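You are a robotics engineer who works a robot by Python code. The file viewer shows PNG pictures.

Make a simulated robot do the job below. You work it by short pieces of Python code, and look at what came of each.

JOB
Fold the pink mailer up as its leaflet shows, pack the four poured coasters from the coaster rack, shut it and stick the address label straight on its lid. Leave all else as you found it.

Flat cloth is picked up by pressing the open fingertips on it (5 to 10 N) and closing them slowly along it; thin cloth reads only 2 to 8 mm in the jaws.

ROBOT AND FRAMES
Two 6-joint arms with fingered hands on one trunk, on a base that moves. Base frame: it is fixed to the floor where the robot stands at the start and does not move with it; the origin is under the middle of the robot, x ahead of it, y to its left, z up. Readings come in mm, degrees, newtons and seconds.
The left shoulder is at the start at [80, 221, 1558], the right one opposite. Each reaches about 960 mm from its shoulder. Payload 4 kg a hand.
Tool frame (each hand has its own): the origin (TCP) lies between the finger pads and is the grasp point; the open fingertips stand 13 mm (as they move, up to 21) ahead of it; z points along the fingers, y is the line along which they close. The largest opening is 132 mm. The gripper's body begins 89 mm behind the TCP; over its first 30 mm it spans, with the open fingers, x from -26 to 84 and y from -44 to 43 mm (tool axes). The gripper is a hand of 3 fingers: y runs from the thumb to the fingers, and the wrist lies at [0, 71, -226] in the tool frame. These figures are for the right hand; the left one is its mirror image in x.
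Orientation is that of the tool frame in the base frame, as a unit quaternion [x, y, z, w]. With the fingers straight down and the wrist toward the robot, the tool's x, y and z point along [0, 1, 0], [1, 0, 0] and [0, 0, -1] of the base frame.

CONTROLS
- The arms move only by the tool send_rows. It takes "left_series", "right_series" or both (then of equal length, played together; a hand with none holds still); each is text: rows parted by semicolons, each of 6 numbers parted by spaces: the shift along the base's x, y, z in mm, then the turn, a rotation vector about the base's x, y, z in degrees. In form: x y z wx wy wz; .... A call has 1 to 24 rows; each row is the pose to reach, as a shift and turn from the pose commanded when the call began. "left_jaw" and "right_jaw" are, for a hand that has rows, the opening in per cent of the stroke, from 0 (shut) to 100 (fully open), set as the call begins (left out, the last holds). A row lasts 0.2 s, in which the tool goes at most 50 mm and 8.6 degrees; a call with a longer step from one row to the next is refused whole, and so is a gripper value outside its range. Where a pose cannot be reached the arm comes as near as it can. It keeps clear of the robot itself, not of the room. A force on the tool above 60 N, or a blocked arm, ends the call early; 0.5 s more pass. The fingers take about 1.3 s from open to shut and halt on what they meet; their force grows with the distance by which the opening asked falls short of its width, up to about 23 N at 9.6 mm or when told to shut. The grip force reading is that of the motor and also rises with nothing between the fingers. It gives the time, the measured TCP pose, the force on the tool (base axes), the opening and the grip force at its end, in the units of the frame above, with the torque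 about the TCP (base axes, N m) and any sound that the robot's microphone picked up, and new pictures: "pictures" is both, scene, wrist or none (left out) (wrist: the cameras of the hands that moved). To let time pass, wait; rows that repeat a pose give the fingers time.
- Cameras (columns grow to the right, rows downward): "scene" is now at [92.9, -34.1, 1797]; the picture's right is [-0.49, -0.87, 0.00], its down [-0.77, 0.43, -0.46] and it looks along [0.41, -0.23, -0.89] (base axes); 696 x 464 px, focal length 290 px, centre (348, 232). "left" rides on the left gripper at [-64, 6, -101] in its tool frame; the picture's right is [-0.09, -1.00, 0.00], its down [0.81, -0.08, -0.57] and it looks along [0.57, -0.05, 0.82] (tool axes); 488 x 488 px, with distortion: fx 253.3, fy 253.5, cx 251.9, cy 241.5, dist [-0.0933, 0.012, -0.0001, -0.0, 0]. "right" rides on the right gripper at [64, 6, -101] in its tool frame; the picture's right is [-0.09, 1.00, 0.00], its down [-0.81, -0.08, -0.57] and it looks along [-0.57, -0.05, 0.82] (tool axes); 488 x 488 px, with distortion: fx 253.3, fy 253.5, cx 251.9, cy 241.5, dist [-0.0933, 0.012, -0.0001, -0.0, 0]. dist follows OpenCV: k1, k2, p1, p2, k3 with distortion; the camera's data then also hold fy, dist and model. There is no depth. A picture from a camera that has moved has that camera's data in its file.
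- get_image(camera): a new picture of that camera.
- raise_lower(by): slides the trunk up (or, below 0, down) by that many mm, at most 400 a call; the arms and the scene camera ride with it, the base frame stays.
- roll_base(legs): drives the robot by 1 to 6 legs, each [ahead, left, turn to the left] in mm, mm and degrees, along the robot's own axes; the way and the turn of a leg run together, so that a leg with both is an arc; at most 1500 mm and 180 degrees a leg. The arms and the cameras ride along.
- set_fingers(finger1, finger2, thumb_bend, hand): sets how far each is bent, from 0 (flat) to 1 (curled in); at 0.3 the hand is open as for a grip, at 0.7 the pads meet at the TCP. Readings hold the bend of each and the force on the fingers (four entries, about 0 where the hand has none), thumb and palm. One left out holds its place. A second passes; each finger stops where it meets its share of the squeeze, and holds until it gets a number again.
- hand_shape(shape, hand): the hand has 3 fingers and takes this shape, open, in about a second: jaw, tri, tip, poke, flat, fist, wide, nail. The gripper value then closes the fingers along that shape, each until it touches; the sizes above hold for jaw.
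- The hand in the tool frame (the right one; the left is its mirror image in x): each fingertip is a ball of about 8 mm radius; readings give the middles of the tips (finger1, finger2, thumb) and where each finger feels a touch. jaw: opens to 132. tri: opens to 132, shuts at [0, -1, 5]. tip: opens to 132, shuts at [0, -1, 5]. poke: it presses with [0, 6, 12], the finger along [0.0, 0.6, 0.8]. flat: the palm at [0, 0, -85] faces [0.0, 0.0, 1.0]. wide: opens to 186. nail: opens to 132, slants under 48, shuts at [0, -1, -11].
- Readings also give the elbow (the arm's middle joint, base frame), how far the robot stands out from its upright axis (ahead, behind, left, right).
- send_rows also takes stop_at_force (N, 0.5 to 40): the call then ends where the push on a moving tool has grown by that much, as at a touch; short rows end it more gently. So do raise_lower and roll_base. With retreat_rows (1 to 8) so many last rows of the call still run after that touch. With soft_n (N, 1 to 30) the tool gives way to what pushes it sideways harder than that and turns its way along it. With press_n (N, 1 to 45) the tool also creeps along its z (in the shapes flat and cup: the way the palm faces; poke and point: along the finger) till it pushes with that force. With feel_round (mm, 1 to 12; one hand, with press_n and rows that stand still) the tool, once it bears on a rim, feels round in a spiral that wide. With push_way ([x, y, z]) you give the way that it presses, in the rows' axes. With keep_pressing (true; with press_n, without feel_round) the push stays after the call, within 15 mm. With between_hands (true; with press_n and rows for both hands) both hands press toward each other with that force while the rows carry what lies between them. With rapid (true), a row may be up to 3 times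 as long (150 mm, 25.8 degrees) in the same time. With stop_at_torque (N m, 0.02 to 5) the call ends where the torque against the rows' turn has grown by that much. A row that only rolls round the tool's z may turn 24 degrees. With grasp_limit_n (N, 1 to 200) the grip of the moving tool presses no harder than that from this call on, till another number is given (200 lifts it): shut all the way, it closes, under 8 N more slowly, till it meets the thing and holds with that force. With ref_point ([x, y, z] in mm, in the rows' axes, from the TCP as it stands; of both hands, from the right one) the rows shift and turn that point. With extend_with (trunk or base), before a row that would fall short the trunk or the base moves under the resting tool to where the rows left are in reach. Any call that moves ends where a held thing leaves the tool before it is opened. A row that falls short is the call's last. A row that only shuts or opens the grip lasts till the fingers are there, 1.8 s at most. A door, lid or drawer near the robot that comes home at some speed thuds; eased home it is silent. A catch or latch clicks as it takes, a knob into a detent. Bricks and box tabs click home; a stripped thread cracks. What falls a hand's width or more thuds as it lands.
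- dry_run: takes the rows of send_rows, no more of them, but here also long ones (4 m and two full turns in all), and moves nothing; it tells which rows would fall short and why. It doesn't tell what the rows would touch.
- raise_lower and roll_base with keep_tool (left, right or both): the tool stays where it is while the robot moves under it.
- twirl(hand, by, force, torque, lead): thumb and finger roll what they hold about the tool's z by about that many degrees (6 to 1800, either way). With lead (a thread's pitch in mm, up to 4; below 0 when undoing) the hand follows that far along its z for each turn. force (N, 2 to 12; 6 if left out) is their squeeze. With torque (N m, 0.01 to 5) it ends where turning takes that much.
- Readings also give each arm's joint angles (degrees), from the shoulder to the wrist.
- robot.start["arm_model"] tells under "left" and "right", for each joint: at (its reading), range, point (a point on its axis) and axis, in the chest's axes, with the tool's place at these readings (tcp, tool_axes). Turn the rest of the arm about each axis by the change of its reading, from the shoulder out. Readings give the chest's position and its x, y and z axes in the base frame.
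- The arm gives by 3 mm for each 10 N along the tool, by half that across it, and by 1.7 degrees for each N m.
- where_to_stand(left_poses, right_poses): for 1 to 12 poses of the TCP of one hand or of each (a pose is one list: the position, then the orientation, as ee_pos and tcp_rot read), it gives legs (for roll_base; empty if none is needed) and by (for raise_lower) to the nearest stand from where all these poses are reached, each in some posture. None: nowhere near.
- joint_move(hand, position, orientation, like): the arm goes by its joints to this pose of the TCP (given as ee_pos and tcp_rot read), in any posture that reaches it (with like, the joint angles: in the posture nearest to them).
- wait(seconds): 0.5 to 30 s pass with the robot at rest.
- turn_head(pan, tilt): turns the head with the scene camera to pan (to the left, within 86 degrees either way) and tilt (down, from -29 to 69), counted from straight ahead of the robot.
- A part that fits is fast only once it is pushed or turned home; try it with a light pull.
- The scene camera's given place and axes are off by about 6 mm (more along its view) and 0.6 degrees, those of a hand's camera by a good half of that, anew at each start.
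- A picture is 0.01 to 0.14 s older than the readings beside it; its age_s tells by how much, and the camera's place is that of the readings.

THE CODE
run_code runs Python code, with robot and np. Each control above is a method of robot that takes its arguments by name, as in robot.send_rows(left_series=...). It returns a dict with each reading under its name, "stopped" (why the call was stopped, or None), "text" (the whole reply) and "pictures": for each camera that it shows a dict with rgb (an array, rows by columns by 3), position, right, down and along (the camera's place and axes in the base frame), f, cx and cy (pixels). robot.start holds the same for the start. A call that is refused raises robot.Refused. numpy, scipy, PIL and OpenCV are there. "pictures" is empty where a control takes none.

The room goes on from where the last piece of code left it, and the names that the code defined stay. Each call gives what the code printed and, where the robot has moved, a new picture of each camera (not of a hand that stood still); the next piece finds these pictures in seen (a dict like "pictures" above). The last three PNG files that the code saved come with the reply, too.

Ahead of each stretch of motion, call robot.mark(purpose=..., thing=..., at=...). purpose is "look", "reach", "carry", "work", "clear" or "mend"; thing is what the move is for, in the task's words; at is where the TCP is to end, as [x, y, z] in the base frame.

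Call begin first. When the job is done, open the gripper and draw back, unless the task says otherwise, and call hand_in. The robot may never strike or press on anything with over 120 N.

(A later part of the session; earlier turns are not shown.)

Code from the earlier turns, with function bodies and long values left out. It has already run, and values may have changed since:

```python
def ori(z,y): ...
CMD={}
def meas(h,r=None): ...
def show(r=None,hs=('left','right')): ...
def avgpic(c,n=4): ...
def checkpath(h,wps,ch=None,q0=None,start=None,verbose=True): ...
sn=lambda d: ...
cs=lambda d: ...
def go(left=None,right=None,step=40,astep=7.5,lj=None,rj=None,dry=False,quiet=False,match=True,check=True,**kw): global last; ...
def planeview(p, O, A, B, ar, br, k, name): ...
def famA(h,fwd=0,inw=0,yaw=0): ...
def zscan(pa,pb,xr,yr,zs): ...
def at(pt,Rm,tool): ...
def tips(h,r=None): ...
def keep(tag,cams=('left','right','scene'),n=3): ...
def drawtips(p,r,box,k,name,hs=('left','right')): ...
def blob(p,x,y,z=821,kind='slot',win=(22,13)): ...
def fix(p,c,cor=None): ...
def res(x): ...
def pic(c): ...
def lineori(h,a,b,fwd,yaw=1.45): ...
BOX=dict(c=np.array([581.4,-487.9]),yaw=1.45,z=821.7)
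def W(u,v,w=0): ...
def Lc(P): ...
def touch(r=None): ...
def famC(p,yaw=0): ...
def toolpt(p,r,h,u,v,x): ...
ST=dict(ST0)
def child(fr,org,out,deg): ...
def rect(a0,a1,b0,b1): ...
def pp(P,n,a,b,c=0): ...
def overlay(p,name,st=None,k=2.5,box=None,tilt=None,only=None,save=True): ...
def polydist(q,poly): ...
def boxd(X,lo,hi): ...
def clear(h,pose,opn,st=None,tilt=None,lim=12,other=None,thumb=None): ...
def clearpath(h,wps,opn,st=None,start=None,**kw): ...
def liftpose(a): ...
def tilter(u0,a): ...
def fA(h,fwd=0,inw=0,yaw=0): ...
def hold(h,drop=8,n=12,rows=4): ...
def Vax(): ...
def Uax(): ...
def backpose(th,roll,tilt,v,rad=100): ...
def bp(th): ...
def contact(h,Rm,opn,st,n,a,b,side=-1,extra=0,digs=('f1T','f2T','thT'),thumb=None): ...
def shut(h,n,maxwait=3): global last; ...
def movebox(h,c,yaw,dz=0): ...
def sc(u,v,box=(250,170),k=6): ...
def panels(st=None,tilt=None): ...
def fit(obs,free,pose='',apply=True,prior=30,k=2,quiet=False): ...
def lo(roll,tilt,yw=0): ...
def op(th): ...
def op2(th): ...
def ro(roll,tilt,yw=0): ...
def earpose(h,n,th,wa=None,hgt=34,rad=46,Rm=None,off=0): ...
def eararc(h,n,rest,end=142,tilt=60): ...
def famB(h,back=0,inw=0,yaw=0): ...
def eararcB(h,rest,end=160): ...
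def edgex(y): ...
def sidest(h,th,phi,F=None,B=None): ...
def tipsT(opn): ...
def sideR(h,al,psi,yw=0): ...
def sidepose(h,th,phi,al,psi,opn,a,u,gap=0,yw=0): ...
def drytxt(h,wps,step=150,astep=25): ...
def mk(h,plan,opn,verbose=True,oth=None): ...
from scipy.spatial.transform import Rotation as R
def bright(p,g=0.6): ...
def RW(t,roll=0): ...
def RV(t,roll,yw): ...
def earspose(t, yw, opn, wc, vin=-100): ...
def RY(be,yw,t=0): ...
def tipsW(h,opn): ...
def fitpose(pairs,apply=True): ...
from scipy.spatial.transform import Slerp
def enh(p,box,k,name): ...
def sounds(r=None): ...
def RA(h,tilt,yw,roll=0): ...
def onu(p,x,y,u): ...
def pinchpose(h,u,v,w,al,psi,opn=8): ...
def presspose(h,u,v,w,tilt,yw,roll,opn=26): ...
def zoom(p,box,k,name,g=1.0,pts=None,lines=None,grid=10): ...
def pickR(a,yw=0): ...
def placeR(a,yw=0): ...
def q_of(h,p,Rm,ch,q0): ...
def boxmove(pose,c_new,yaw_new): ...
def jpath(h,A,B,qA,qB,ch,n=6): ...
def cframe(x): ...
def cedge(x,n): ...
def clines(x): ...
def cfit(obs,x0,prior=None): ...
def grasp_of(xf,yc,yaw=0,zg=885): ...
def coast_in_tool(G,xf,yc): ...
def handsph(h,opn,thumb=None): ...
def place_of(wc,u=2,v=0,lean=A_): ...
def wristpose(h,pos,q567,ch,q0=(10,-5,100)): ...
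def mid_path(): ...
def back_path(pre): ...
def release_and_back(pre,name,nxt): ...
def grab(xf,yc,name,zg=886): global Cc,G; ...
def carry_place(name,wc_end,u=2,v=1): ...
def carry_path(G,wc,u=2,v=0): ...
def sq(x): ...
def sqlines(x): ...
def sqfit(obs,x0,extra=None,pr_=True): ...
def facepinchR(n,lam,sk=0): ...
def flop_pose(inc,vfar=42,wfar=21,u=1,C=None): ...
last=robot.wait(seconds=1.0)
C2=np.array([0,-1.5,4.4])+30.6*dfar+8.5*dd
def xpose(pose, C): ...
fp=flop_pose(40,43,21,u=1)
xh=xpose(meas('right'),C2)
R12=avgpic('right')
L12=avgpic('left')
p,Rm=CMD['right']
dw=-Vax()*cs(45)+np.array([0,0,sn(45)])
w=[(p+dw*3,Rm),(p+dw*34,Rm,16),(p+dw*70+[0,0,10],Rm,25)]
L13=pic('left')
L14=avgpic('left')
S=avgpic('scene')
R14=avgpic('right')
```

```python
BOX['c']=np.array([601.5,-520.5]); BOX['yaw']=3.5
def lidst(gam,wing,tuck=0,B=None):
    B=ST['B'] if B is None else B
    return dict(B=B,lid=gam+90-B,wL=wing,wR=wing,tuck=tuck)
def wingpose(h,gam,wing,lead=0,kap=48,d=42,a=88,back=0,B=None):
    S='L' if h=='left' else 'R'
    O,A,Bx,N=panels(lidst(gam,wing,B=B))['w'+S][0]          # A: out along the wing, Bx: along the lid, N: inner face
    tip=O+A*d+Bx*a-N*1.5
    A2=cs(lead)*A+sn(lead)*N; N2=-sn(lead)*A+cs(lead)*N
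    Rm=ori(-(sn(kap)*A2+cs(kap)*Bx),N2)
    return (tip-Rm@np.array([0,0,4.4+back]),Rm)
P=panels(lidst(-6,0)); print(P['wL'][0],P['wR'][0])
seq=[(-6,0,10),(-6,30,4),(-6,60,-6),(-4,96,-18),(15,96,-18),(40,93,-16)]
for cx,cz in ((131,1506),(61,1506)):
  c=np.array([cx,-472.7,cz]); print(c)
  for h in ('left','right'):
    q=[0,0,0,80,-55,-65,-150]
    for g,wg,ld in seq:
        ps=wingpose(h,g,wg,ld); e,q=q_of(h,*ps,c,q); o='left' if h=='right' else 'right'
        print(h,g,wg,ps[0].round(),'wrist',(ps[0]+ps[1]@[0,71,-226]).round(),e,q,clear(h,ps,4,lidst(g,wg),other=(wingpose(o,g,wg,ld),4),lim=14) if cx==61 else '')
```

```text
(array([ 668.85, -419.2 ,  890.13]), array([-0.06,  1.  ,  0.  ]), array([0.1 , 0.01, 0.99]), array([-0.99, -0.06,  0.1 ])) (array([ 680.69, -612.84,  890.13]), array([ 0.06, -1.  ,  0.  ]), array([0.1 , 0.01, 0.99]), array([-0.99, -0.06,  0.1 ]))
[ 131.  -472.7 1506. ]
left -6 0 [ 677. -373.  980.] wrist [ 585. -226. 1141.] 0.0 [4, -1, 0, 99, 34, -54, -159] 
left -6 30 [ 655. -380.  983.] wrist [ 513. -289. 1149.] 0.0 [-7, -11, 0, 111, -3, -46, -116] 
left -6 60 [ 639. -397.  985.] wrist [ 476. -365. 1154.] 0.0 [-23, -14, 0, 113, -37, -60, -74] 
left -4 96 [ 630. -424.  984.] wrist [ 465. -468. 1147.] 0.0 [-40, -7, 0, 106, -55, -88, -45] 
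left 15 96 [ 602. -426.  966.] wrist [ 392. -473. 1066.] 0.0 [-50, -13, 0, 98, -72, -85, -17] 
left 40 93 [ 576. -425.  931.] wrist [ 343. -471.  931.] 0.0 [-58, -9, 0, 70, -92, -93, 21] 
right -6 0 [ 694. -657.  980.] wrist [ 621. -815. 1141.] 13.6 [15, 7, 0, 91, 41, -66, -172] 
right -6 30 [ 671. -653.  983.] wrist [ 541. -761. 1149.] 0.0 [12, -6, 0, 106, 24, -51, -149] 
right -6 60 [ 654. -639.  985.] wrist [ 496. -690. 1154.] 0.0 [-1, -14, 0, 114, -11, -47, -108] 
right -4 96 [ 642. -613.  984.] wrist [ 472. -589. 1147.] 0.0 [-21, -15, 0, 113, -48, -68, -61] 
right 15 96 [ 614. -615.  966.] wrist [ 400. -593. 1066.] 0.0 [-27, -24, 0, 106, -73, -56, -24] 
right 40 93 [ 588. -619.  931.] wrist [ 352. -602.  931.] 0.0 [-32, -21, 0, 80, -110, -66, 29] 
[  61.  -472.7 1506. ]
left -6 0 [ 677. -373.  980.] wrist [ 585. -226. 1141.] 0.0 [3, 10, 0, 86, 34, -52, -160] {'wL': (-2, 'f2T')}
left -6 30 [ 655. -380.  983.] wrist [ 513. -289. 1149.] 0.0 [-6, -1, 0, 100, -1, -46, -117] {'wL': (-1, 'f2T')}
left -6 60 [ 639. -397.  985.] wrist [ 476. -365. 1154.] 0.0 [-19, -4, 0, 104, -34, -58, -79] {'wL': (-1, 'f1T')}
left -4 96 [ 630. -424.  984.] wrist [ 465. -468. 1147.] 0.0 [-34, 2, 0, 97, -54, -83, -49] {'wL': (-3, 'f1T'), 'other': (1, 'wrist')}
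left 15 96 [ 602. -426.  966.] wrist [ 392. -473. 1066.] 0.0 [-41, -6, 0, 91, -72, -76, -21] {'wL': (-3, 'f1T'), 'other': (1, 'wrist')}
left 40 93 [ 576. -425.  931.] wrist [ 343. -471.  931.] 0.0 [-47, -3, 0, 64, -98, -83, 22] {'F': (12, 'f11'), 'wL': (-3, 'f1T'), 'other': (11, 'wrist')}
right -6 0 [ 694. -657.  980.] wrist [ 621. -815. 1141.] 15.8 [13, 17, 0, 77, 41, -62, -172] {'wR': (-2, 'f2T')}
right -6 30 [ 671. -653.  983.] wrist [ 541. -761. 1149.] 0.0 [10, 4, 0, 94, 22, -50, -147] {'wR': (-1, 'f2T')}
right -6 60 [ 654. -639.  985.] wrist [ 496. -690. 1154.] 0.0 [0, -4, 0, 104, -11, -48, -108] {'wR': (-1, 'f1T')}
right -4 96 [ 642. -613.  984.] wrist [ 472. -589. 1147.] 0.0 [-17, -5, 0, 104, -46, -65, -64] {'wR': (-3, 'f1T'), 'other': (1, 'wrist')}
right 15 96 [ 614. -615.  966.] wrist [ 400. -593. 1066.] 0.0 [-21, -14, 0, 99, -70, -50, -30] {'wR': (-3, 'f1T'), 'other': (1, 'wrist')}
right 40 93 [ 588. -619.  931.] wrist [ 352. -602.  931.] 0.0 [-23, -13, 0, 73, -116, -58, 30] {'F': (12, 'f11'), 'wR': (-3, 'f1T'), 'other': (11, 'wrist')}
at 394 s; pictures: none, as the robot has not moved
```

```python
PAR={'left':dict(kap=52,d=42,a=88),'right':dict(kap=22,d=38,a=91)}
def leadof(h,wg):
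    return np.interp(wg,[0,30,60,96],[12,6,-2,-10] if h=='left' else [28,12,0,-10])
def WP(h,g,wg,back=0,B=None,**kw): return wingpose(h,g,wg,leadof(h,wg),back=back,B=B,**{**PAR[h],**kw})
seq=[(-6,0),(-6,30),(-6,60),(-4,96),(15,96),(40,93)]
for cx,cz in ((131,1506),(61,1506),(61,1560)):
  c=np.array([cx,-472.7,cz]); print(c)
  for h in ('left','right'):
    q=[0,0,0,80,35,-65,-150]
    for g,wg in seq:
        ps=WP(h,g,wg); e,q=q_of(h,*ps,c,q); o='left' if h=='right' else 'right'
        print(h,g,wg,ps[0].round(),'wrist',(ps[0]+ps[1]@[0,71,-226]).round(),e,q,clear(h,ps,4,lidst(g,wg),other=(WP(o,g,wg),4),lim=30) if cx==131 else '')
```

```text
[ 131.  -472.7 1506. ]
left -6 0 [ 676. -373.  980.] wrist [ 575. -220. 1130.] 0.0 [5, -2, 0, 98, 37, -51, -159] {'lid': (24, 'f2T'), 'wL': (-2, 'f2T')}
left -6 30 [ 654. -380.  983.] wrist [ 502. -287. 1138.] 0.0 [-7, -13, 0, 110, -4, -41, -112] {'lid': (25, 'f2T'), 'wL': (-1, 'f2T')}
left -6 60 [ 639. -397.  984.] wrist [ 464. -373. 1142.] 0.0 [-26, -15, 0, 113, -43, -59, -64] {'lid': (27, 'f2T'), 'wL': (-1, 'f1T')}
left -4 96 [ 630. -424.  984.] wrist [ 462. -493. 1135.] 0.0 [-44, -5, 0, 102, -59, -95, -35] {'lid': (26, 'f2T'), 'wL': (-2, 'f1T'), 'other': (20, 'wrist')}
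left 15 96 [ 602. -426.  966.] wrist [ 393. -497. 1053.] 0.0 [-53, -10, 0, 93, -73, -93, -8] {'lid': (26, 'f2T'), 'wL': (-2, 'f1T'), 'other': (20, 'wrist')}
left 40 93 [ 576. -425.  930.] wrist [ 348. -490.  918.] 0.0 [-60, -5, 0, 63, -89, -99, 29] {'F': (11, 'f11'), 'eFL': (28, 'f12'), 'lid': (27, 'f2T'), 'wL': (-2, 'f1T'), 'oL': (24, 'f1T'), 'sL': (17, 'f1T'), 'iL': (18, 'f1T'), 'table': (21, 'cam'), 'other': (28, 'wrist')}
right -6 0 [ 694. -652.  985.] wrist [ 616. -698. 1204.] 0.0 [1, 5, 0, 102, 0, -69, -148] {'lid': (14, 'f2T'), 'tuck': (26, 'f22'), 'wR': (-7, 'f2T')}
right -6 30 [ 674. -648.  987.] wrist [ 588. -669. 1206.] 0.0 [-4, 1, 0, 107, -13, -72, -131] {'lid': (16, 'f2T'), 'wR': (-3, 'f2T')}
right -6 60 [ 659. -635.  988.] wrist [ 571. -622. 1208.] 0.0 [-11, -1, 0, 110, -29, -81, -108] {'lid': (19, 'f2T'), 'wR': (0, 'f2T')}
right -4 96 [ 648. -612.  988.] wrist [ 569. -552. 1203.] 0.0 [-21, 2, 0, 106, -43, -99, -80] {'lid': (19, 'f2T'), 'tuck': (28, 'f22'), 'wR': (-3, 'f1T'), 'other': (20, 'wrist')}
right 15 96 [ 618. -614.  972.] wrist [ 474. -558. 1151.] 0.0 [-27, -13, 0, 112, -51, -83, -58] {'lid': (19, 'f2T'), 'tuck': (28, 'f22'), 'wR': (-3, 'f1T'), 'other': (20, 'wrist')}
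right 40 93 [ 589. -618.  937.] wrist [ 381. -569. 1039.] 0.0 [-35, -23, 0, 101, -75, -69, -16] {'lid': (19, 'f2T'), 'tuck': (29, 'f22'), 'wR': (-2, 'f1T'), 'oR': (28, 'f1T'), 'sR': (23, 'f1T'), 'iR': (23, 'f1T'), 'other': (28, 'wrist')}
[  61.  -472.7 1506. ]
left -6 0 [ 676. -373.  980.] wrist [ 575. -220. 1130.] 0.0 [4, 9, 0, 85, 38, -49, -160] 
left -6 30 [ 654. -380.  983.] wrist [ 502. -287. 1138.] 0.0 [-6, -3, 0, 100, -2, -42, -114] 
left -6 60 [ 639. -397.  984.] wrist [ 464. -373. 1142.] 0.0 [-21, -5, 0, 103, -39, -57, -69] 
left -4 96 [ 630. -424.  984.] wrist [ 462. -493. 1135.] 0.0 [-37, 3, 0, 93, -59, -89, -38] 
left 15 96 [ 602. -426.  966.] wrist [ 393. -497. 1053.] 0.0 [-44, -3, 0, 86, -74, -84, -11] 
left 40 93 [ 576. -425.  930.] wrist [ 348. -490.  918.] 0.0 [-49, 2, 0, 56, -95, -90, 30] 
right -6 0 [ 694. -652.  985.] wrist [ 616. -698. 1204.] 0.0 [1, 16, 0, 88, 0, -65, -148] 
right -6 30 [ 674. -648.  987.] wrist [ 588. -669. 1206.] 0.0 [-3, 12, 0, 95, -13, -69, -131] 
right -6 60 [ 659. -635.  988.] wrist [ 571. -622. 1208.] 0.0 [-9, 10, 0, 97, -28, -78, -109] 
right -4 96 [ 648. -612.  988.] wrist [ 569. -552. 1203.] 0.0 [-18, 12, 0, 94, -42, -95, -81] 
right 15 96 [ 618. -614.  972.] wrist [ 474. -558. 1151.] 0.0 [-22, -3, 0, 103, -49, -80, -62] 
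right 40 93 [ 589. -618.  937.] wrist [ 381. -569. 1039.] 0.0 [-27, -15, 0, 95, -74, -62, -21] 
[  61.  -472.7 1560. ]
left -6 0 [ 676. -373.  980.] wrist [ 575. -220. 1130.] 0.0 [4, 10, 0, 75, 44, -42, -168] 
left -6 30 [ 654. -380.  983.] wrist [ 502. -287. 1138.] 0.0 [-6, -2, 0, 90, -2, -33, -113] 
left -6 60 [ 639. -397.  984.] wrist [ 464. -373. 1142.] 0.0 [-21, -5, 0, 94, -44, -50, -62] 
left -4 96 [ 630. -424.  984.] wrist [ 462. -493. 1135.] 0.0 [-37, 4, 0, 83, -59, -84, -30] 
left 15 96 [ 602. -426.  966.] wrist [ 393. -497. 1053.] 0.0 [-44, 0, 0, 74, -75, -82, -1] 
left 40 93 [ 576. -425.  930.] wrist [ 348. -490.  918.] 0.0 [-49, 15, 0, 24, -95, -91, 49] 
right -6 0 [ 694. -652.  985.] wrist [ 616. -698. 1204.] 0.0 [1, 15, 0, 80, 0, -57, -148] 
right -6 30 [ 674. -648.  987.] wrist [ 588. -669. 1206.] 0.0 [-3, 11, 0, 87, -14, -61, -128] 
right -6 60 [ 659. -635.  988.] wrist [ 571. -622. 1208.] 0.0 [-9, 9, 0, 89, -29, -70, -105] 
right -4 96 [ 648. -612.  988.] wrist [ 569. -552. 1203.] 0.0 [-18, 11, 0, 86, -42, -88, -75] 
right 15 96 [ 618. -614.  972.] wrist [ 474. -558. 1151.] 0.0 [-22, -3, 0, 94, -51, -74, -55] 
right 40 93 [ 589. -618.  937.] wrist [ 381. -569. 1039.] 0.0 [-27, -12, 0, 83, -79, -60, -10]
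at 394 s; pictures: none, as the robot has not moved
```

```python
def wingpose(h,gam,wing,lead=0,tilt=0,kap=18,d=38,a=91,back=0,B=None):
    S='L' if h=='left' else 'R'
    O,A,Bx,N=panels(lidst(gam,wing,B=B))['w'+S][0]
    tip=O+A*d+Bx*a-N*1.5
    A2=cs(lead)*A+sn(lead)*N; N2=-sn(lead)*A+cs(lead)*N
    z=-(sn(kap)*A2+cs(kap)*Bx)
    Rm=ori(cs(tilt)*z+sn(tilt)*N2, cs(tilt)*N2-sn(tilt)*z)
    return (tip-Rm@np.array([0,0,4.4+back]),Rm)
def WP(h,g,wg,back=0,B=None,**kw):
    return wingpose(h,g,wg,np.interp(wg,[0,30,60,96],[17,10,2,-6]),np.interp(wg,[0,30,60,96],[0,0,7,17]),back=back,B=B,**kw)
seq=[(-6,0),(-6,30),(-6,60),(-4,96),(15,96),(35,93),(50,91)]
for cx,cz in ((131,1506),(131,1560)):
  c=np.array([cx,-472.7,cz]); print(c)
  for h in ('left','right'):
    q=[0,0,0,80,15,-65,-150]
    for g,wg in seq:
        ps=WP(h,g,wg); e,q=q_of(h,*ps,c,q); o='left' if h=='right' else 'right'
        print(h,g,wg,ps[0].round(),'wrist',(ps[0]+ps[1]@[0,71,-226]).round(),e,q,clear(h,ps,4,lidst(g,wg),other=(WP(o,g,wg),4),lim=25) if cz==1506 else '')
```

```text
[ 131.  -472.7 1506. ]
left -6 0 [ 677. -379.  985.] wrist [ 609. -337. 1208.] 0.0 [-12, 6, 0, 102, -8, -72, -141] {'lid': (15, 'f2T'), 'wL': (-4, 'f2T')}
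left -6 30 [ 658. -385.  987.] wrist [ 582. -382. 1211.] 0.0 [-19, 3, 0, 106, -26, -82, -114] {'lid': (17, 'f2T'), 'wL': (-3, 'f2T')}
left -6 60 [ 645. -399.  988.] wrist [ 585. -407. 1217.] 0.0 [-22, 5, 0, 104, -30, -96, -95] {'lid': (19, 'f2T'), 'wL': (-1, 'f2T')}
left -4 96 [ 636. -422.  988.] wrist [ 579. -428. 1217.] 0.0 [-25, 6, 0, 104, -28, -107, -67] {'lid': (18, 'f2T'), 'wL': (-2, 'f1T')}
left 15 96 [ 607. -424.  972.] wrist [ 478. -434. 1170.] 0.0 [-34, -8, 0, 111, -38, -91, -50] {'lid': (18, 'f2T'), 'wL': (-2, 'f1T')}
left 35 93 [ 582. -424.  945.] wrist [ 394. -438. 1088.] 0.0 [-45, -18, 0, 106, -57, -78, -24] {'lid': (19, 'f2T'), 'wL': (-2, 'f1T')}
left 50 91 [ 571. -423.  921.] wrist [ 352. -439. 1010.] 0.0 [-53, -18, 0, 93, -74, -76, 0] {'F': (22, 'f11'), 'eFL': (16, 'f1T'), 'lid': (19, 'f2T'), 'wL': (-2, 'f1T'), 'oL': (16, 'f1T'), 'sL': (9, 'f1T'), 'iL': (9, 'f1T')}
right -6 0 [ 694. -651.  985.] wrist [ 632. -701. 1208.] 0.0 [1, 7, 0, 100, 5, -71, -161] {'lid': (15, 'f2T'), 'wR': (-4, 'f2T')}
right -6 30 [ 674. -648.  987.] wrist [ 599. -660. 1211.] 0.0 [-5, 3, 0, 106, -15, -74, -133] {'lid': (17, 'f2T'), 'wR': (-3, 'f2T')}
right -6 60 [ 659. -636.  988.] wrist [ 599. -635. 1217.] 0.0 [-8, 4, 0, 106, -23, -87, -113] {'lid': (19, 'f2T'), 'wR': (-1, 'f2T')}
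right -4 96 [ 648. -614.  988.] wrist [ 591. -615. 1217.] 0.0 [-11, 3, 0, 107, -25, -99, -86] {'lid': (18, 'f2T'), 'wR': (-2, 'f1T')}
right 15 96 [ 618. -615.  972.] wrist [ 489. -622. 1170.] 0.0 [-14, -14, 0, 116, -29, -76, -72] {'lid': (18, 'f2T'), 'wR': (-2, 'f1T')}
right 35 93 [ 594. -619.  945.] wrist [ 405. -628. 1088.] 0.0 [-18, -26, 0, 111, -49, -48, -45] {'lid': (19, 'f2T'), 'wR': (-2, 'f1T')}
right 50 91 [ 583. -621.  921.] wrist [ 363. -632. 1010.] 0.0 [-21, -28, 0, 99, -83, -40, -4] {'F': (22, 'f11'), 'eFR': (16, 'f1T'), 'lid': (19, 'f2T'), 'wR': (-2, 'f1T'), 'oR': (16, 'f1T'), 'sR': (9, 'f1T'), 'iR': (9, 'f1T')}
[ 131.  -472.7 1560. ]
left -6 0 [ 677. -379.  985.] wrist [ 609. -337. 1208.] 0.0 [-12, 4, 0, 95, -8, -63, -139] 
left -6 30 [ 658. -385.  987.] wrist [ 582. -382. 1211.] 0.0 [-19, 2, 0, 98, -27, -74, -110] 
left -6 60 [ 645. -399.  988.] wrist [ 585. -407. 1217.] 0.0 [-22, 4, 0, 97, -30, -88, -90] 
left -4 96 [ 636. -422.  988.] wrist [ 579. -428. 1217.] 0.0 [-25, 5, 0, 96, -27, -99, -63] 
left 15 96 [ 607. -424.  972.] wrist [ 478. -434. 1170.] 0.0 [-34, -8, 0, 102, -38, -84, -45] 
left 35 93 [ 582. -424.  945.] wrist [ 394. -438. 1088.] 0.0 [-45, -16, 0, 95, -59, -73, -16] 
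left 50 91 [ 571. -423.  921.] wrist [ 352. -439. 1010.] 0.0 [-53, -15, 0, 80, -76, -74, 9] 
right -6 0 [ 694. -651.  985.] wrist [ 632. -701. 1208.] 0.0 [1, 7, 0, 92, 6, -62, -162] 
right -6 30 [ 674. -648.  987.] wrist [ 599. -660. 1211.] 0.0 [-5, 2, 0, 98, -15, -66, -131] 
right -6 60 [ 659. -636.  988.] wrist [ 599. -635. 1217.] 0.0 [-8, 2, 0, 99, -23, -79, -109] 
right -4 96 [ 648. -614.  988.] wrist [ 591. -615. 1217.] 0.0 [-11, 2, 0, 100, -25, -91, -82] 
right 15 96 [ 618. -615.  972.] wrist [ 489. -622. 1170.] 0.0 [-14, -14, 0, 107, -31, -68, -67] 
right 35 93 [ 594. -619.  945.] wrist [ 405. -628. 1088.] 0.0 [-18, -24, 0, 101, -56, -43, -35] 
right 50 91 [ 583. -621.  921.] wrist [ 363. -632. 1010.] 0.0 [-21, -24, 0, 86, -94, -40, 9]
at 394 s; pictures: none, as the robot has not moved
```

```python
preL=WP('left',-6,0,back=52); preR=WP('right',-6,0,back=52)
def mixR(A,B,t): return Slerp([0,1],R.from_matrix([A,B]))(t).as_matrix()
wl=[(np.array([620,-350,1048.]),mixR(CMD['left'][1],preL[1],.6)),preL]
wr=[(np.array([600,-640,1015.]),mixR(CMD['right'][1],preR[1],.35)),(np.array([645,-668,1045.]),mixR(CMD['right'][1],preR[1],.7)),preR]
clearpath('left',wl,27,lim=25); clearpath('right',wr,27,lim=25)
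clearpath('left',[WP('left',-6,0)],27,start=preL,lim=12); clearpath('right',[WP('right',-6,0)],27,start=preR,lim=12)
checkpath('left',wl); checkpath('right',wr); print(preL[0],preR[0])
```

```text
left clear {} of 16
right clear {} of 22
left clear {'wL': (7, 'f2T', 5)} of 6
right clear {'wR': (7, 'f2T', 5)} of 6
left worst 0.0 end q [ -10.    7.    0.  109.   -6.  -80. -144.] min [ -14.   -9.    0.  109.  -24. -108. -144.] max [-10.   7.   0. 129.  -6. -80. -87.]
right worst 0.0 end q [   3.   10.    0.  106.    6.  -79. -162.] min [   3.  -11.    0.  106.    6.  -88. -162.] max [  9.  10.   0. 118.   8. -79. -85.]
[ 677.03 -363.93 1034.35] [ 695.55 -666.7  1034.35]
at 394 s; pictures: none, as the robot has not moved
```

```python
robot.mark(purpose='reach',thing='wings of the mailer lid',at=WP('right',-6,0)[0].tolist())
go(left=wl,right=wr,step=30,astep=8,lj=20,rj=14)
pl=pic('left'); overlay(pl,'b.png',k=2); pr=pic('right'); overlay(pr,'c.png',k=2)
```

```text
left pos [ 676.9 -362.8 1035.4] z [0.01, -0.29, -0.96] y [-0.93, -0.35, 0.1] F [0.3, -0.3, -0.9] open 26.5 grip 0.0 ff [0.1, 0.0, 0.0, 0.1, 0.1, 0.0] q [-10.0, 6.0, 0.0, 111.0, -6.0, -80.0, -144.0]
right pos [ 694.6 -666.9 1035.2] z [-0.03, 0.3, -0.95] y [-0.97, 0.23, 0.11] F [0.5, 0.8, -0.1] open 25.0 grip 0.1 ff [0.1, 0.1, 0.1, 0.0, 0.0, 0.0] q [3.0, 10.0, 0.0, 107.0, 6.0, -80.0, -162.0]
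t 397.3 stopped None ["left joints allow a turn about the tool's z of: [20.0, -60.0]", "right joints allow a turn about the tool's z of: [70.0, -10.0]", 'stops so far: 2, the hardest at 67 N']
at 397 s; pictures: scene, right, left, b.png, c.png
```

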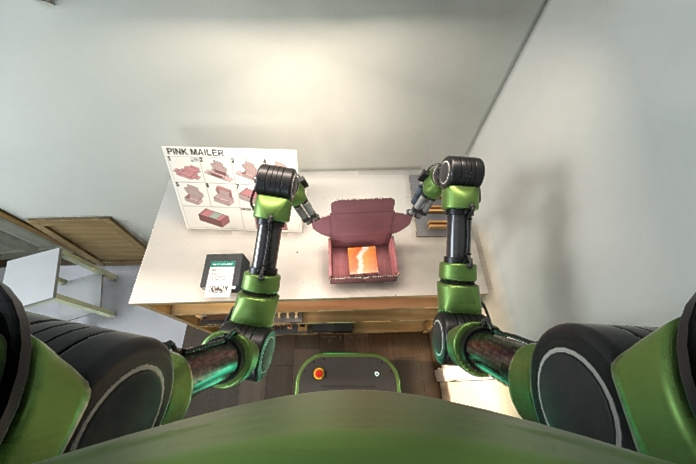

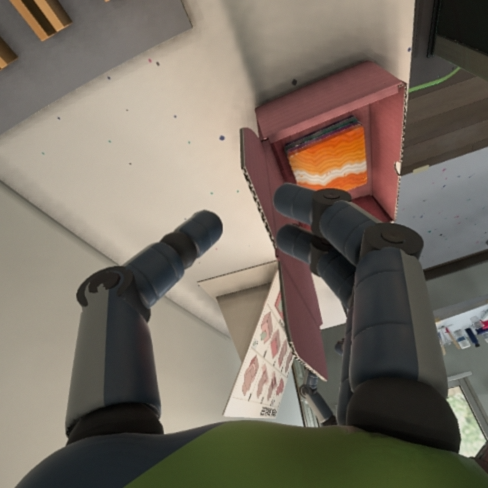

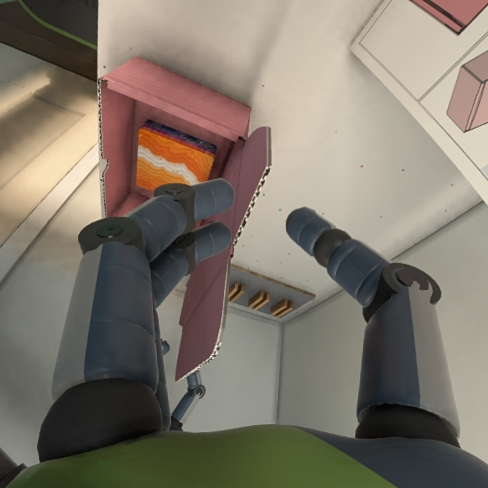

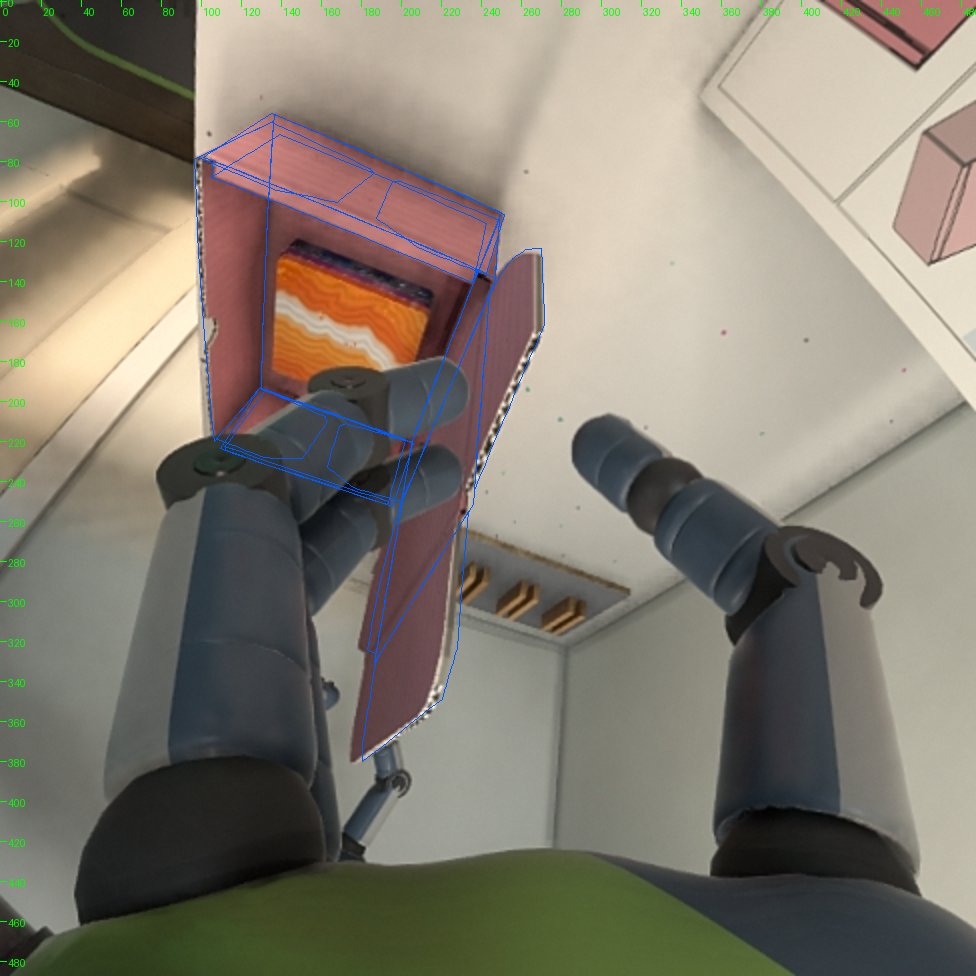

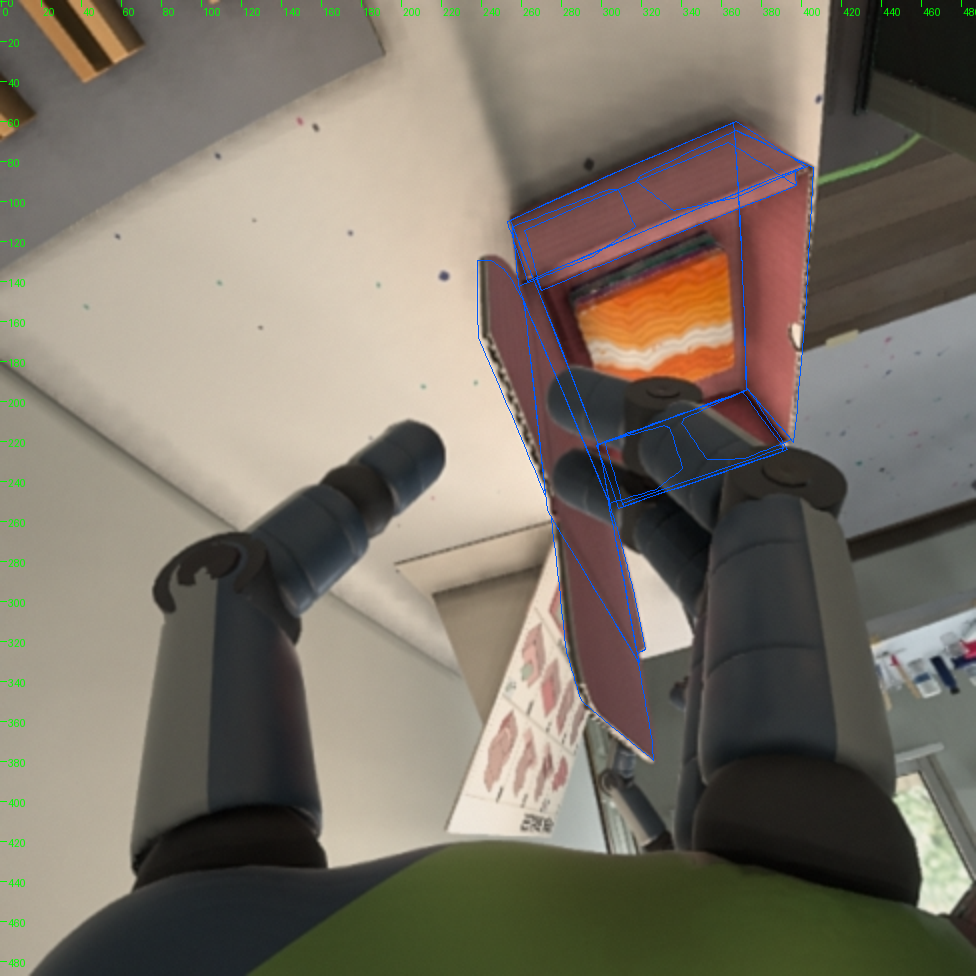

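```python
off=-Uax()*1.5
gl=WP('left',-6,0); gr=WP('right',-6,0)
go(left=[(gl[0]+off,gl[1])],right=[(gr[0]+off,gr[1])],step=14,quiet=True); print(last['left_force'],last['right_force'])
go(left=[(None,None)]*2,right=[(None,None)]*2,lj=0,rj=0,grasp_limit_n=10,check=False,quiet=True)
t=0
while min(last['left_grip_force'],last['right_grip_force'])<7 and t<3: last=robot.wait(seconds=0.5); t+=.5
show(); touch(); print(t)
pl=pic('left'); overlay(pl,'b.png',k=2); pr=pic('right'); overlay(pr,'c.png',k=2)
```

```text
[0.6, 0.5, 1.3] [1.2, -0.2, -0.3]
left pos [ 674.4 -378.3  984.4] z [0.01, -0.3, -0.96] y [-0.93, -0.35, 0.1] F [-0.4, 0.8, 0.4] open 3.2 grip 10.0 ff [3.6, 4.2, 0.1, 0.0, 7.9, 0.0] q [-12.0, 4.0, 0.0, 104.0, -8.0, -72.0, -141.0]
right pos [ 693.  -653.1  984.2] z [-0.03, 0.3, -0.95] y [-0.97, 0.23, 0.11] F [-0.2, 0.0, 0.3] open 2.1 grip 10.2 ff [2.9, 5.4, 0.1, 0.0, 8.0, 0.0] q [1.0, 7.0, 0.0, 101.0, 6.0, -72.0, -161.0]
t 400.5 stopped None ["left joints allow a turn about the tool's z of: [20.0, -70.0]", "right joints allow a turn about the tool's z of: [80.0, -10.0]", 'stops so far: 2, the hardest at 67 N']
['left_touch: [[-10.1, -0.7, 4.0], [13.4, 5.2, 4.9], [-1.5, -1.1, 2.3]]', 'right_touch: [[10.3, -0.1, 3.6], [-13.5, 5.2, 5.4], [0.9, -2.2, 3.2]]']
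0
at 401 s; pictures: scene, right, left, b.png, c.png
```

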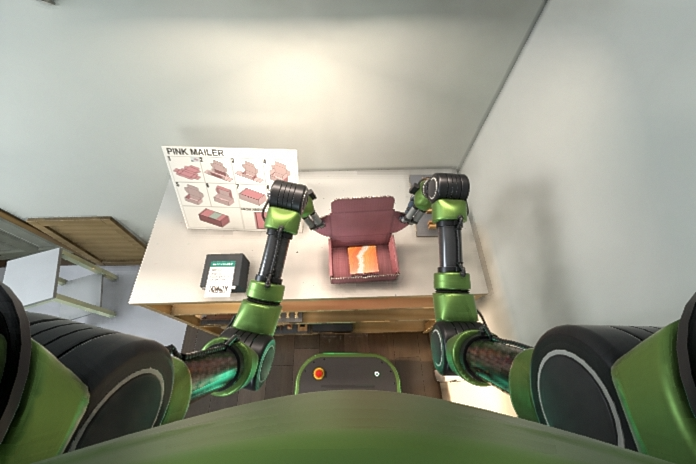

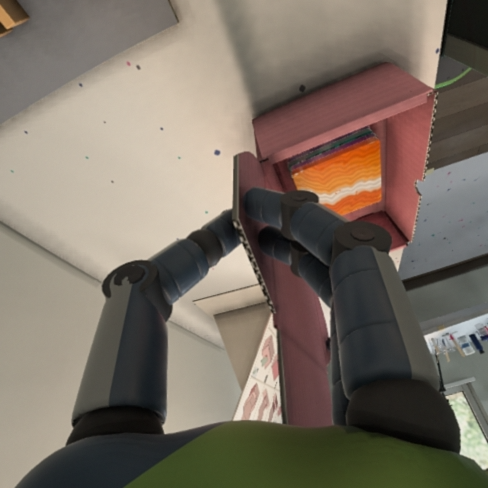

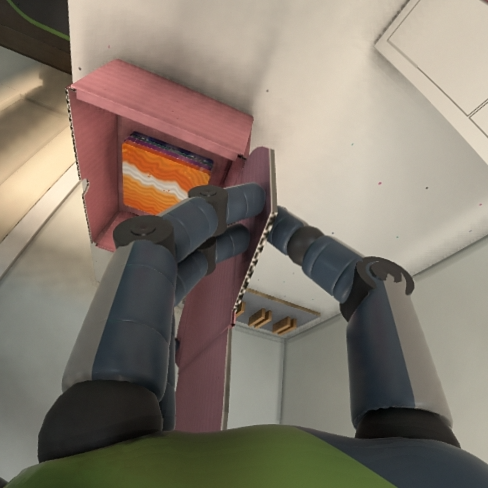

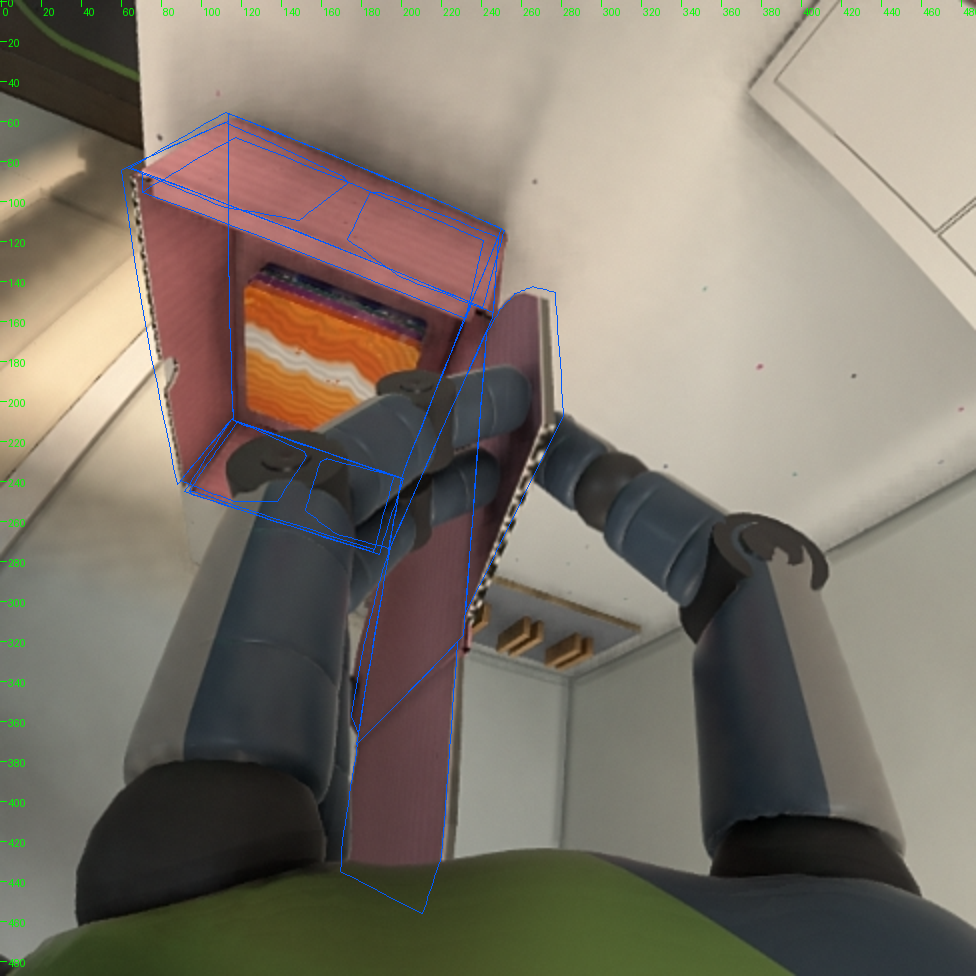

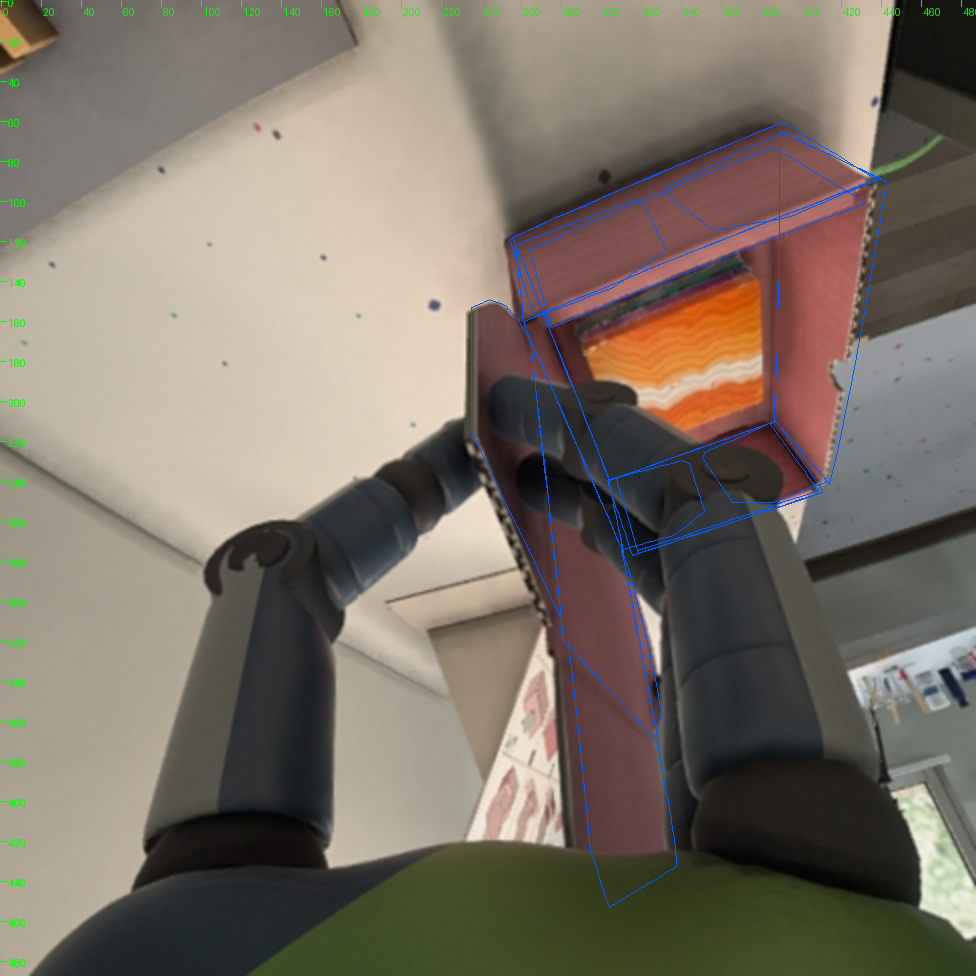

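```python
ws=[10,20,30,40,50,60,70,79,88,97]
wl=[WP('left',-6,x) for x in ws]; wr=[WP('right',-6,x) for x in ws]
robot.mark(purpose='work',thing='wings of the mailer lid',at=wr[-1][0].tolist())
go(left=wl,right=wr,step=10,astep=8.4); touch(); print(sounds())
st=lidst(-6,97)
pl=pic('left'); overlay(pl,'b.png',st=st,k=2); pr=pic('right'); overlay(pr,'c.png',st=st,k=2); S=pic('scene'); overlay(S,'a.png',st=st,k=8,box=(300,185,425,295))
```

```text
left pos [ 640.4 -420.6  989.6] z [0.23, -0.27, -0.94] y [0.02, -0.96, 0.28] F [-0.7, 3.0, -0.8] open 2.4 grip 10.6 ff [4.6, 2.3, 0.1, 0.0, 9.8, 0.1] q [-25.0, 7.0, 0.0, 104.0, -28.0, -110.0, -68.0]
right pos [ 652.5 -615.7  988.2] z [0.19, 0.3, -0.94] y [-0.1, 0.95, 0.28] F [0.7, -2.9, 0.7] open 0.7 grip 9.8 ff [5.2, 2.5, 0.0, 0.0, 10.8, 0.1] q [-12.0, 4.0, 0.0, 106.0, -25.0, -101.0, -86.0]
t 403.1 stopped None ["left joints allow a turn about the tool's z of: [100.0, -10.0]", "right joints allow a turn about the tool's z of: [20.0, -80.0]", 'stops so far: 2, the hardest at 67 N']
['left_touch: [[-11.4, 1.0, 2.5], [11.7, 0.9, 2.9], [0.4, -2.3, 4.3]]', 'right_touch: [[10.5, 1.6, 3.2], [-11.4, 1.9, 2.8], [-0.1, -1.7, 5.4]]']
[]
at 403 s; pictures: scene, right, left, b.png, c.png, a.png
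```

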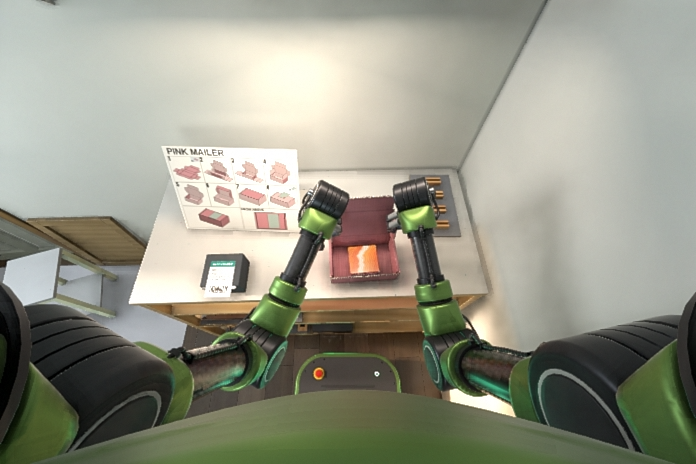

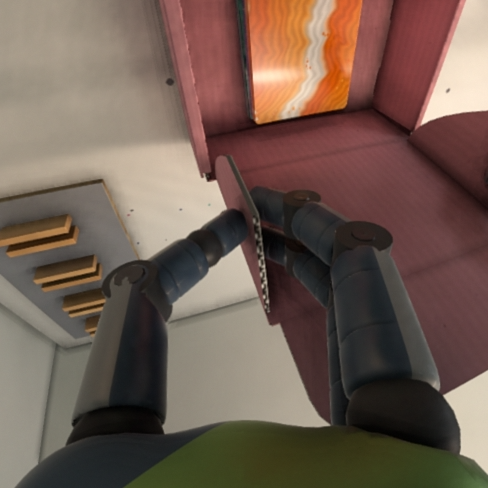

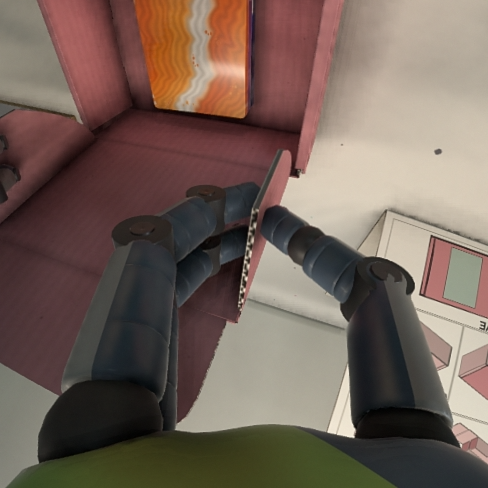

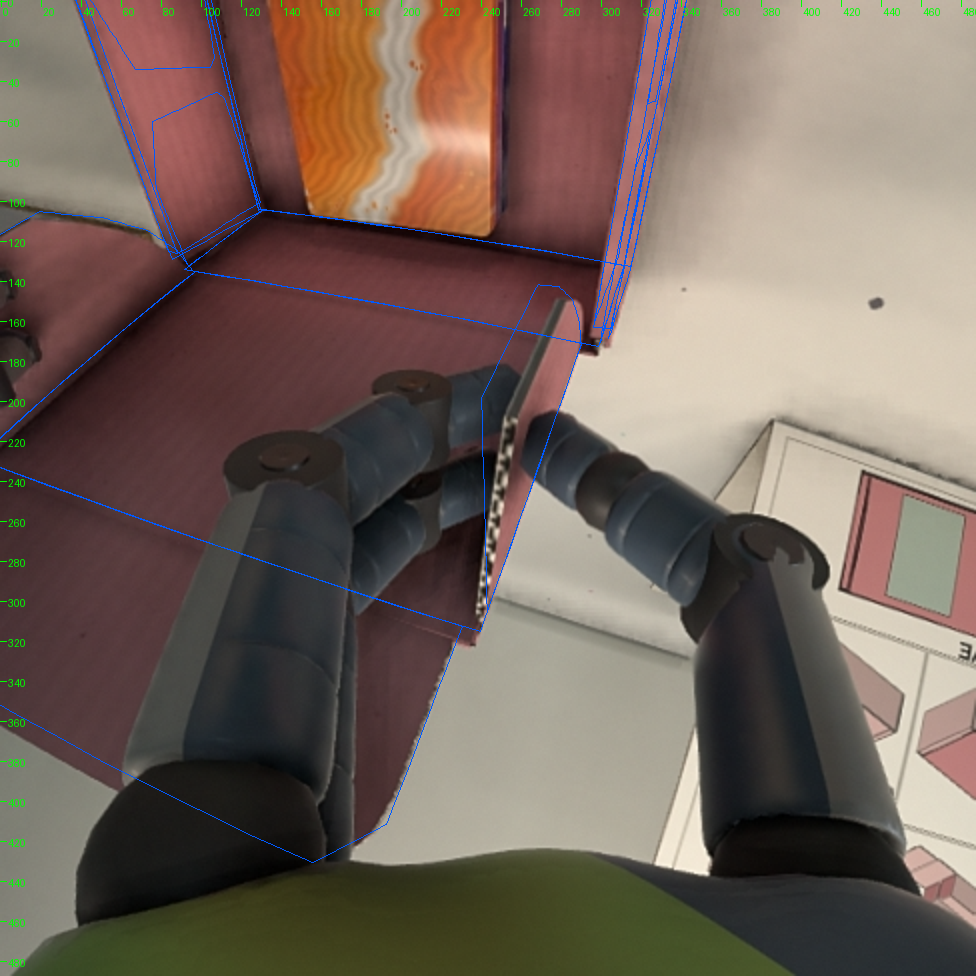

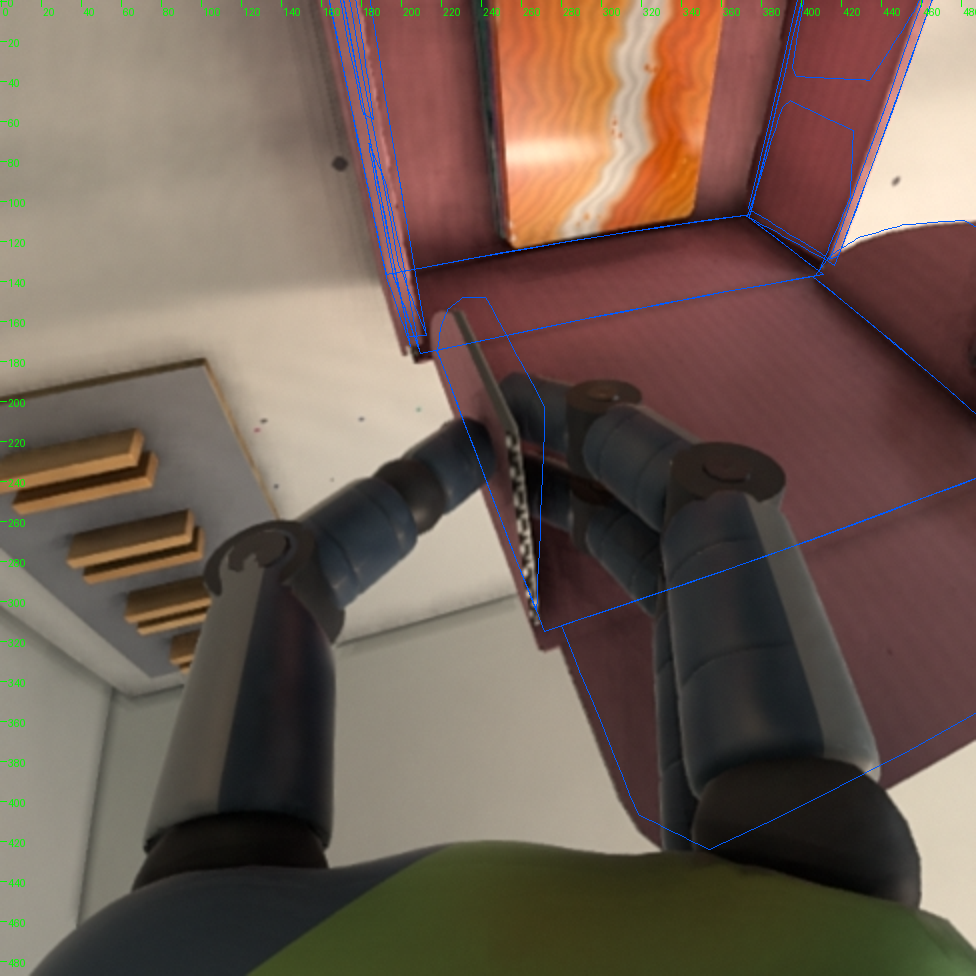

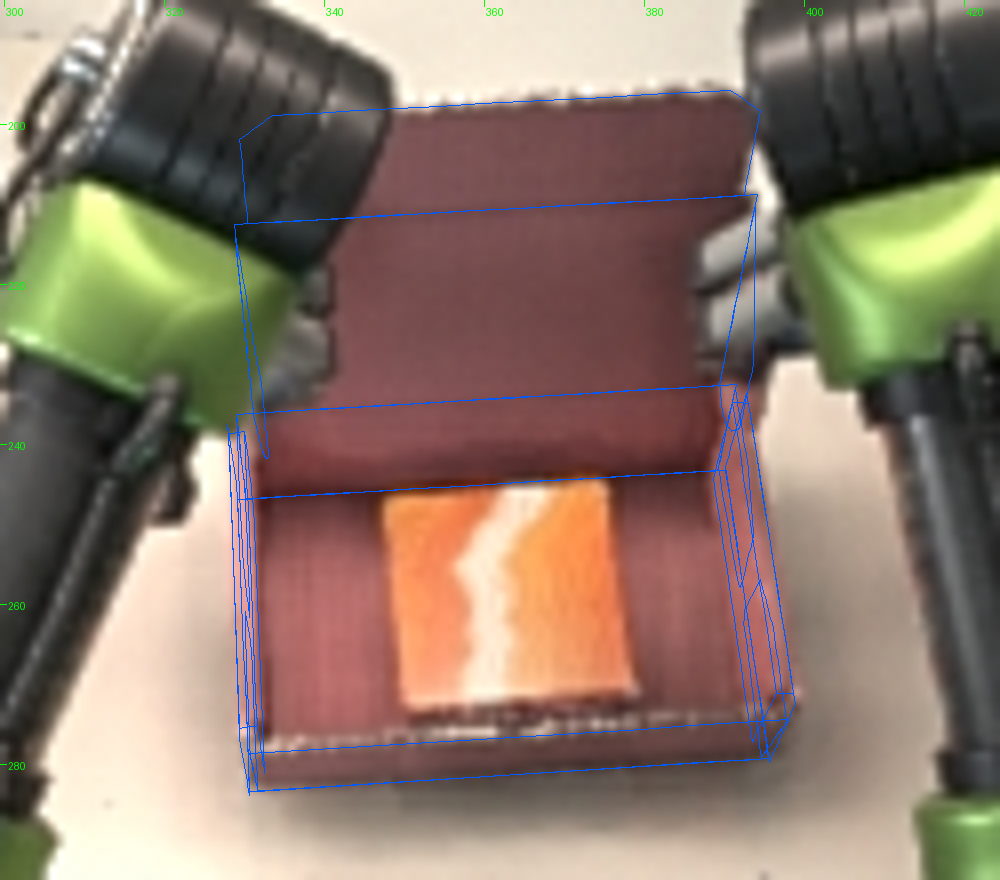

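```python
ST.update(lidst(-6,92))
obs=[(pl,'wL',58,101,508,420),(pl,'wL',58,57,557,299),(pr,'wR',58,101,518,433),(pr,'wR',58,57,463,311),(pl,'lid',127,97,474,645),(pr,'lid',127,-97,541,650),(pl,'base',66.3,-100,260,210),(pr,'base',66.3,100,748,215),(pl,'lid',0,-97,195,272),(pr,'lid',0,97,817,277)]
fit(obs,['wL','wR','lid'],pose='x y',apply=False)
print([Lc(t).round(1) for t in tips('left')],[Lc(t).round(1) for t in tips('right')])
```

```text
{'wL': 90.2, 'wR': 91.2, 'lid': -2.1} {'c': [601.5, -521.4], 'yaw': 3.5, 'z': 822.5, 'pitch': 0, 'roll': 0, 'dz': 0} res [1.29 0.61 0.36 0.56 4.49 6.02 3.81 4.87 0.72 2.95]
[array([ 33.4,  89.1, 162.1]), array([ 56.8,  88.8, 167.6]), array([ 45.8, 104. , 162. ])] [array([ 34.1, -89.8, 159.9]), array([ 57.2, -89.5, 165.7]), array([  47.3, -104.8,  161.1])]
at 403 s; pictures: none, as the robot has not moved
```

```python
seq=[(-4,103),(3,105),(11,105),(19,104),(26,103)]
wl=[WP('left',*s_) for s_ in seq]; wr=[WP('right',*s_) for s_ in seq]
robot.mark(purpose='work',thing='mailer lid',at=WP('right',50,97)[0].tolist())
go(left=wl,right=wr,step=10,astep=8.4); touch(); print(sounds())
st=lidst(24,96)
pl=pic('left'); overlay(pl,'b.png',st=st,k=2); pr=pic('right'); overlay(pr,'c.png',st=st,k=2)
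```

```text
left pos [ 592.7 -427.9  959.6] z [0.71, -0.21, -0.67] y [-0.04, -0.96, 0.26] F [-0.1, 4.0, 2.9] open 2.8 grip 10.2 ff [5.5, 2.3, 0.1, 0.1, 11.2, 0.1] q [-42.0, -13.0, 0.0, 110.0, -46.0, -88.0, -29.0]
right pos [ 604.1 -612.8  959.9] z [0.68, 0.29, -0.68] y [-0.15, 0.95, 0.26] F [-0.6, -4.3, 0.3] open 1.3 grip 10.0 ff [6.3, 1.8, 0.1, 0.1, 11.7, 0.0] q [-20.0, -21.0, 0.0, 116.0, -39.0, -67.0, -50.0]
t 405.6 stopped None ["left joints allow a turn about the tool's z of: [120.0, -220.0]", "right joints allow a turn about the tool's z of: [270.0, -70.0]", 'stops so far: 2, the hardest at 67 N']
['left_touch: [[-11.1, 1.7, 2.4], [12.5, 1.9, 2.2], [0.6, -2.4, 4.2]]', 'right_touch: [[11.9, 1.9, 2.7], [-10.5, 1.2, 2.3], [0.3, -1.8, 4.7]]']
[]
at 406 s; pictures: scene, right, left, b.png, c.png
```

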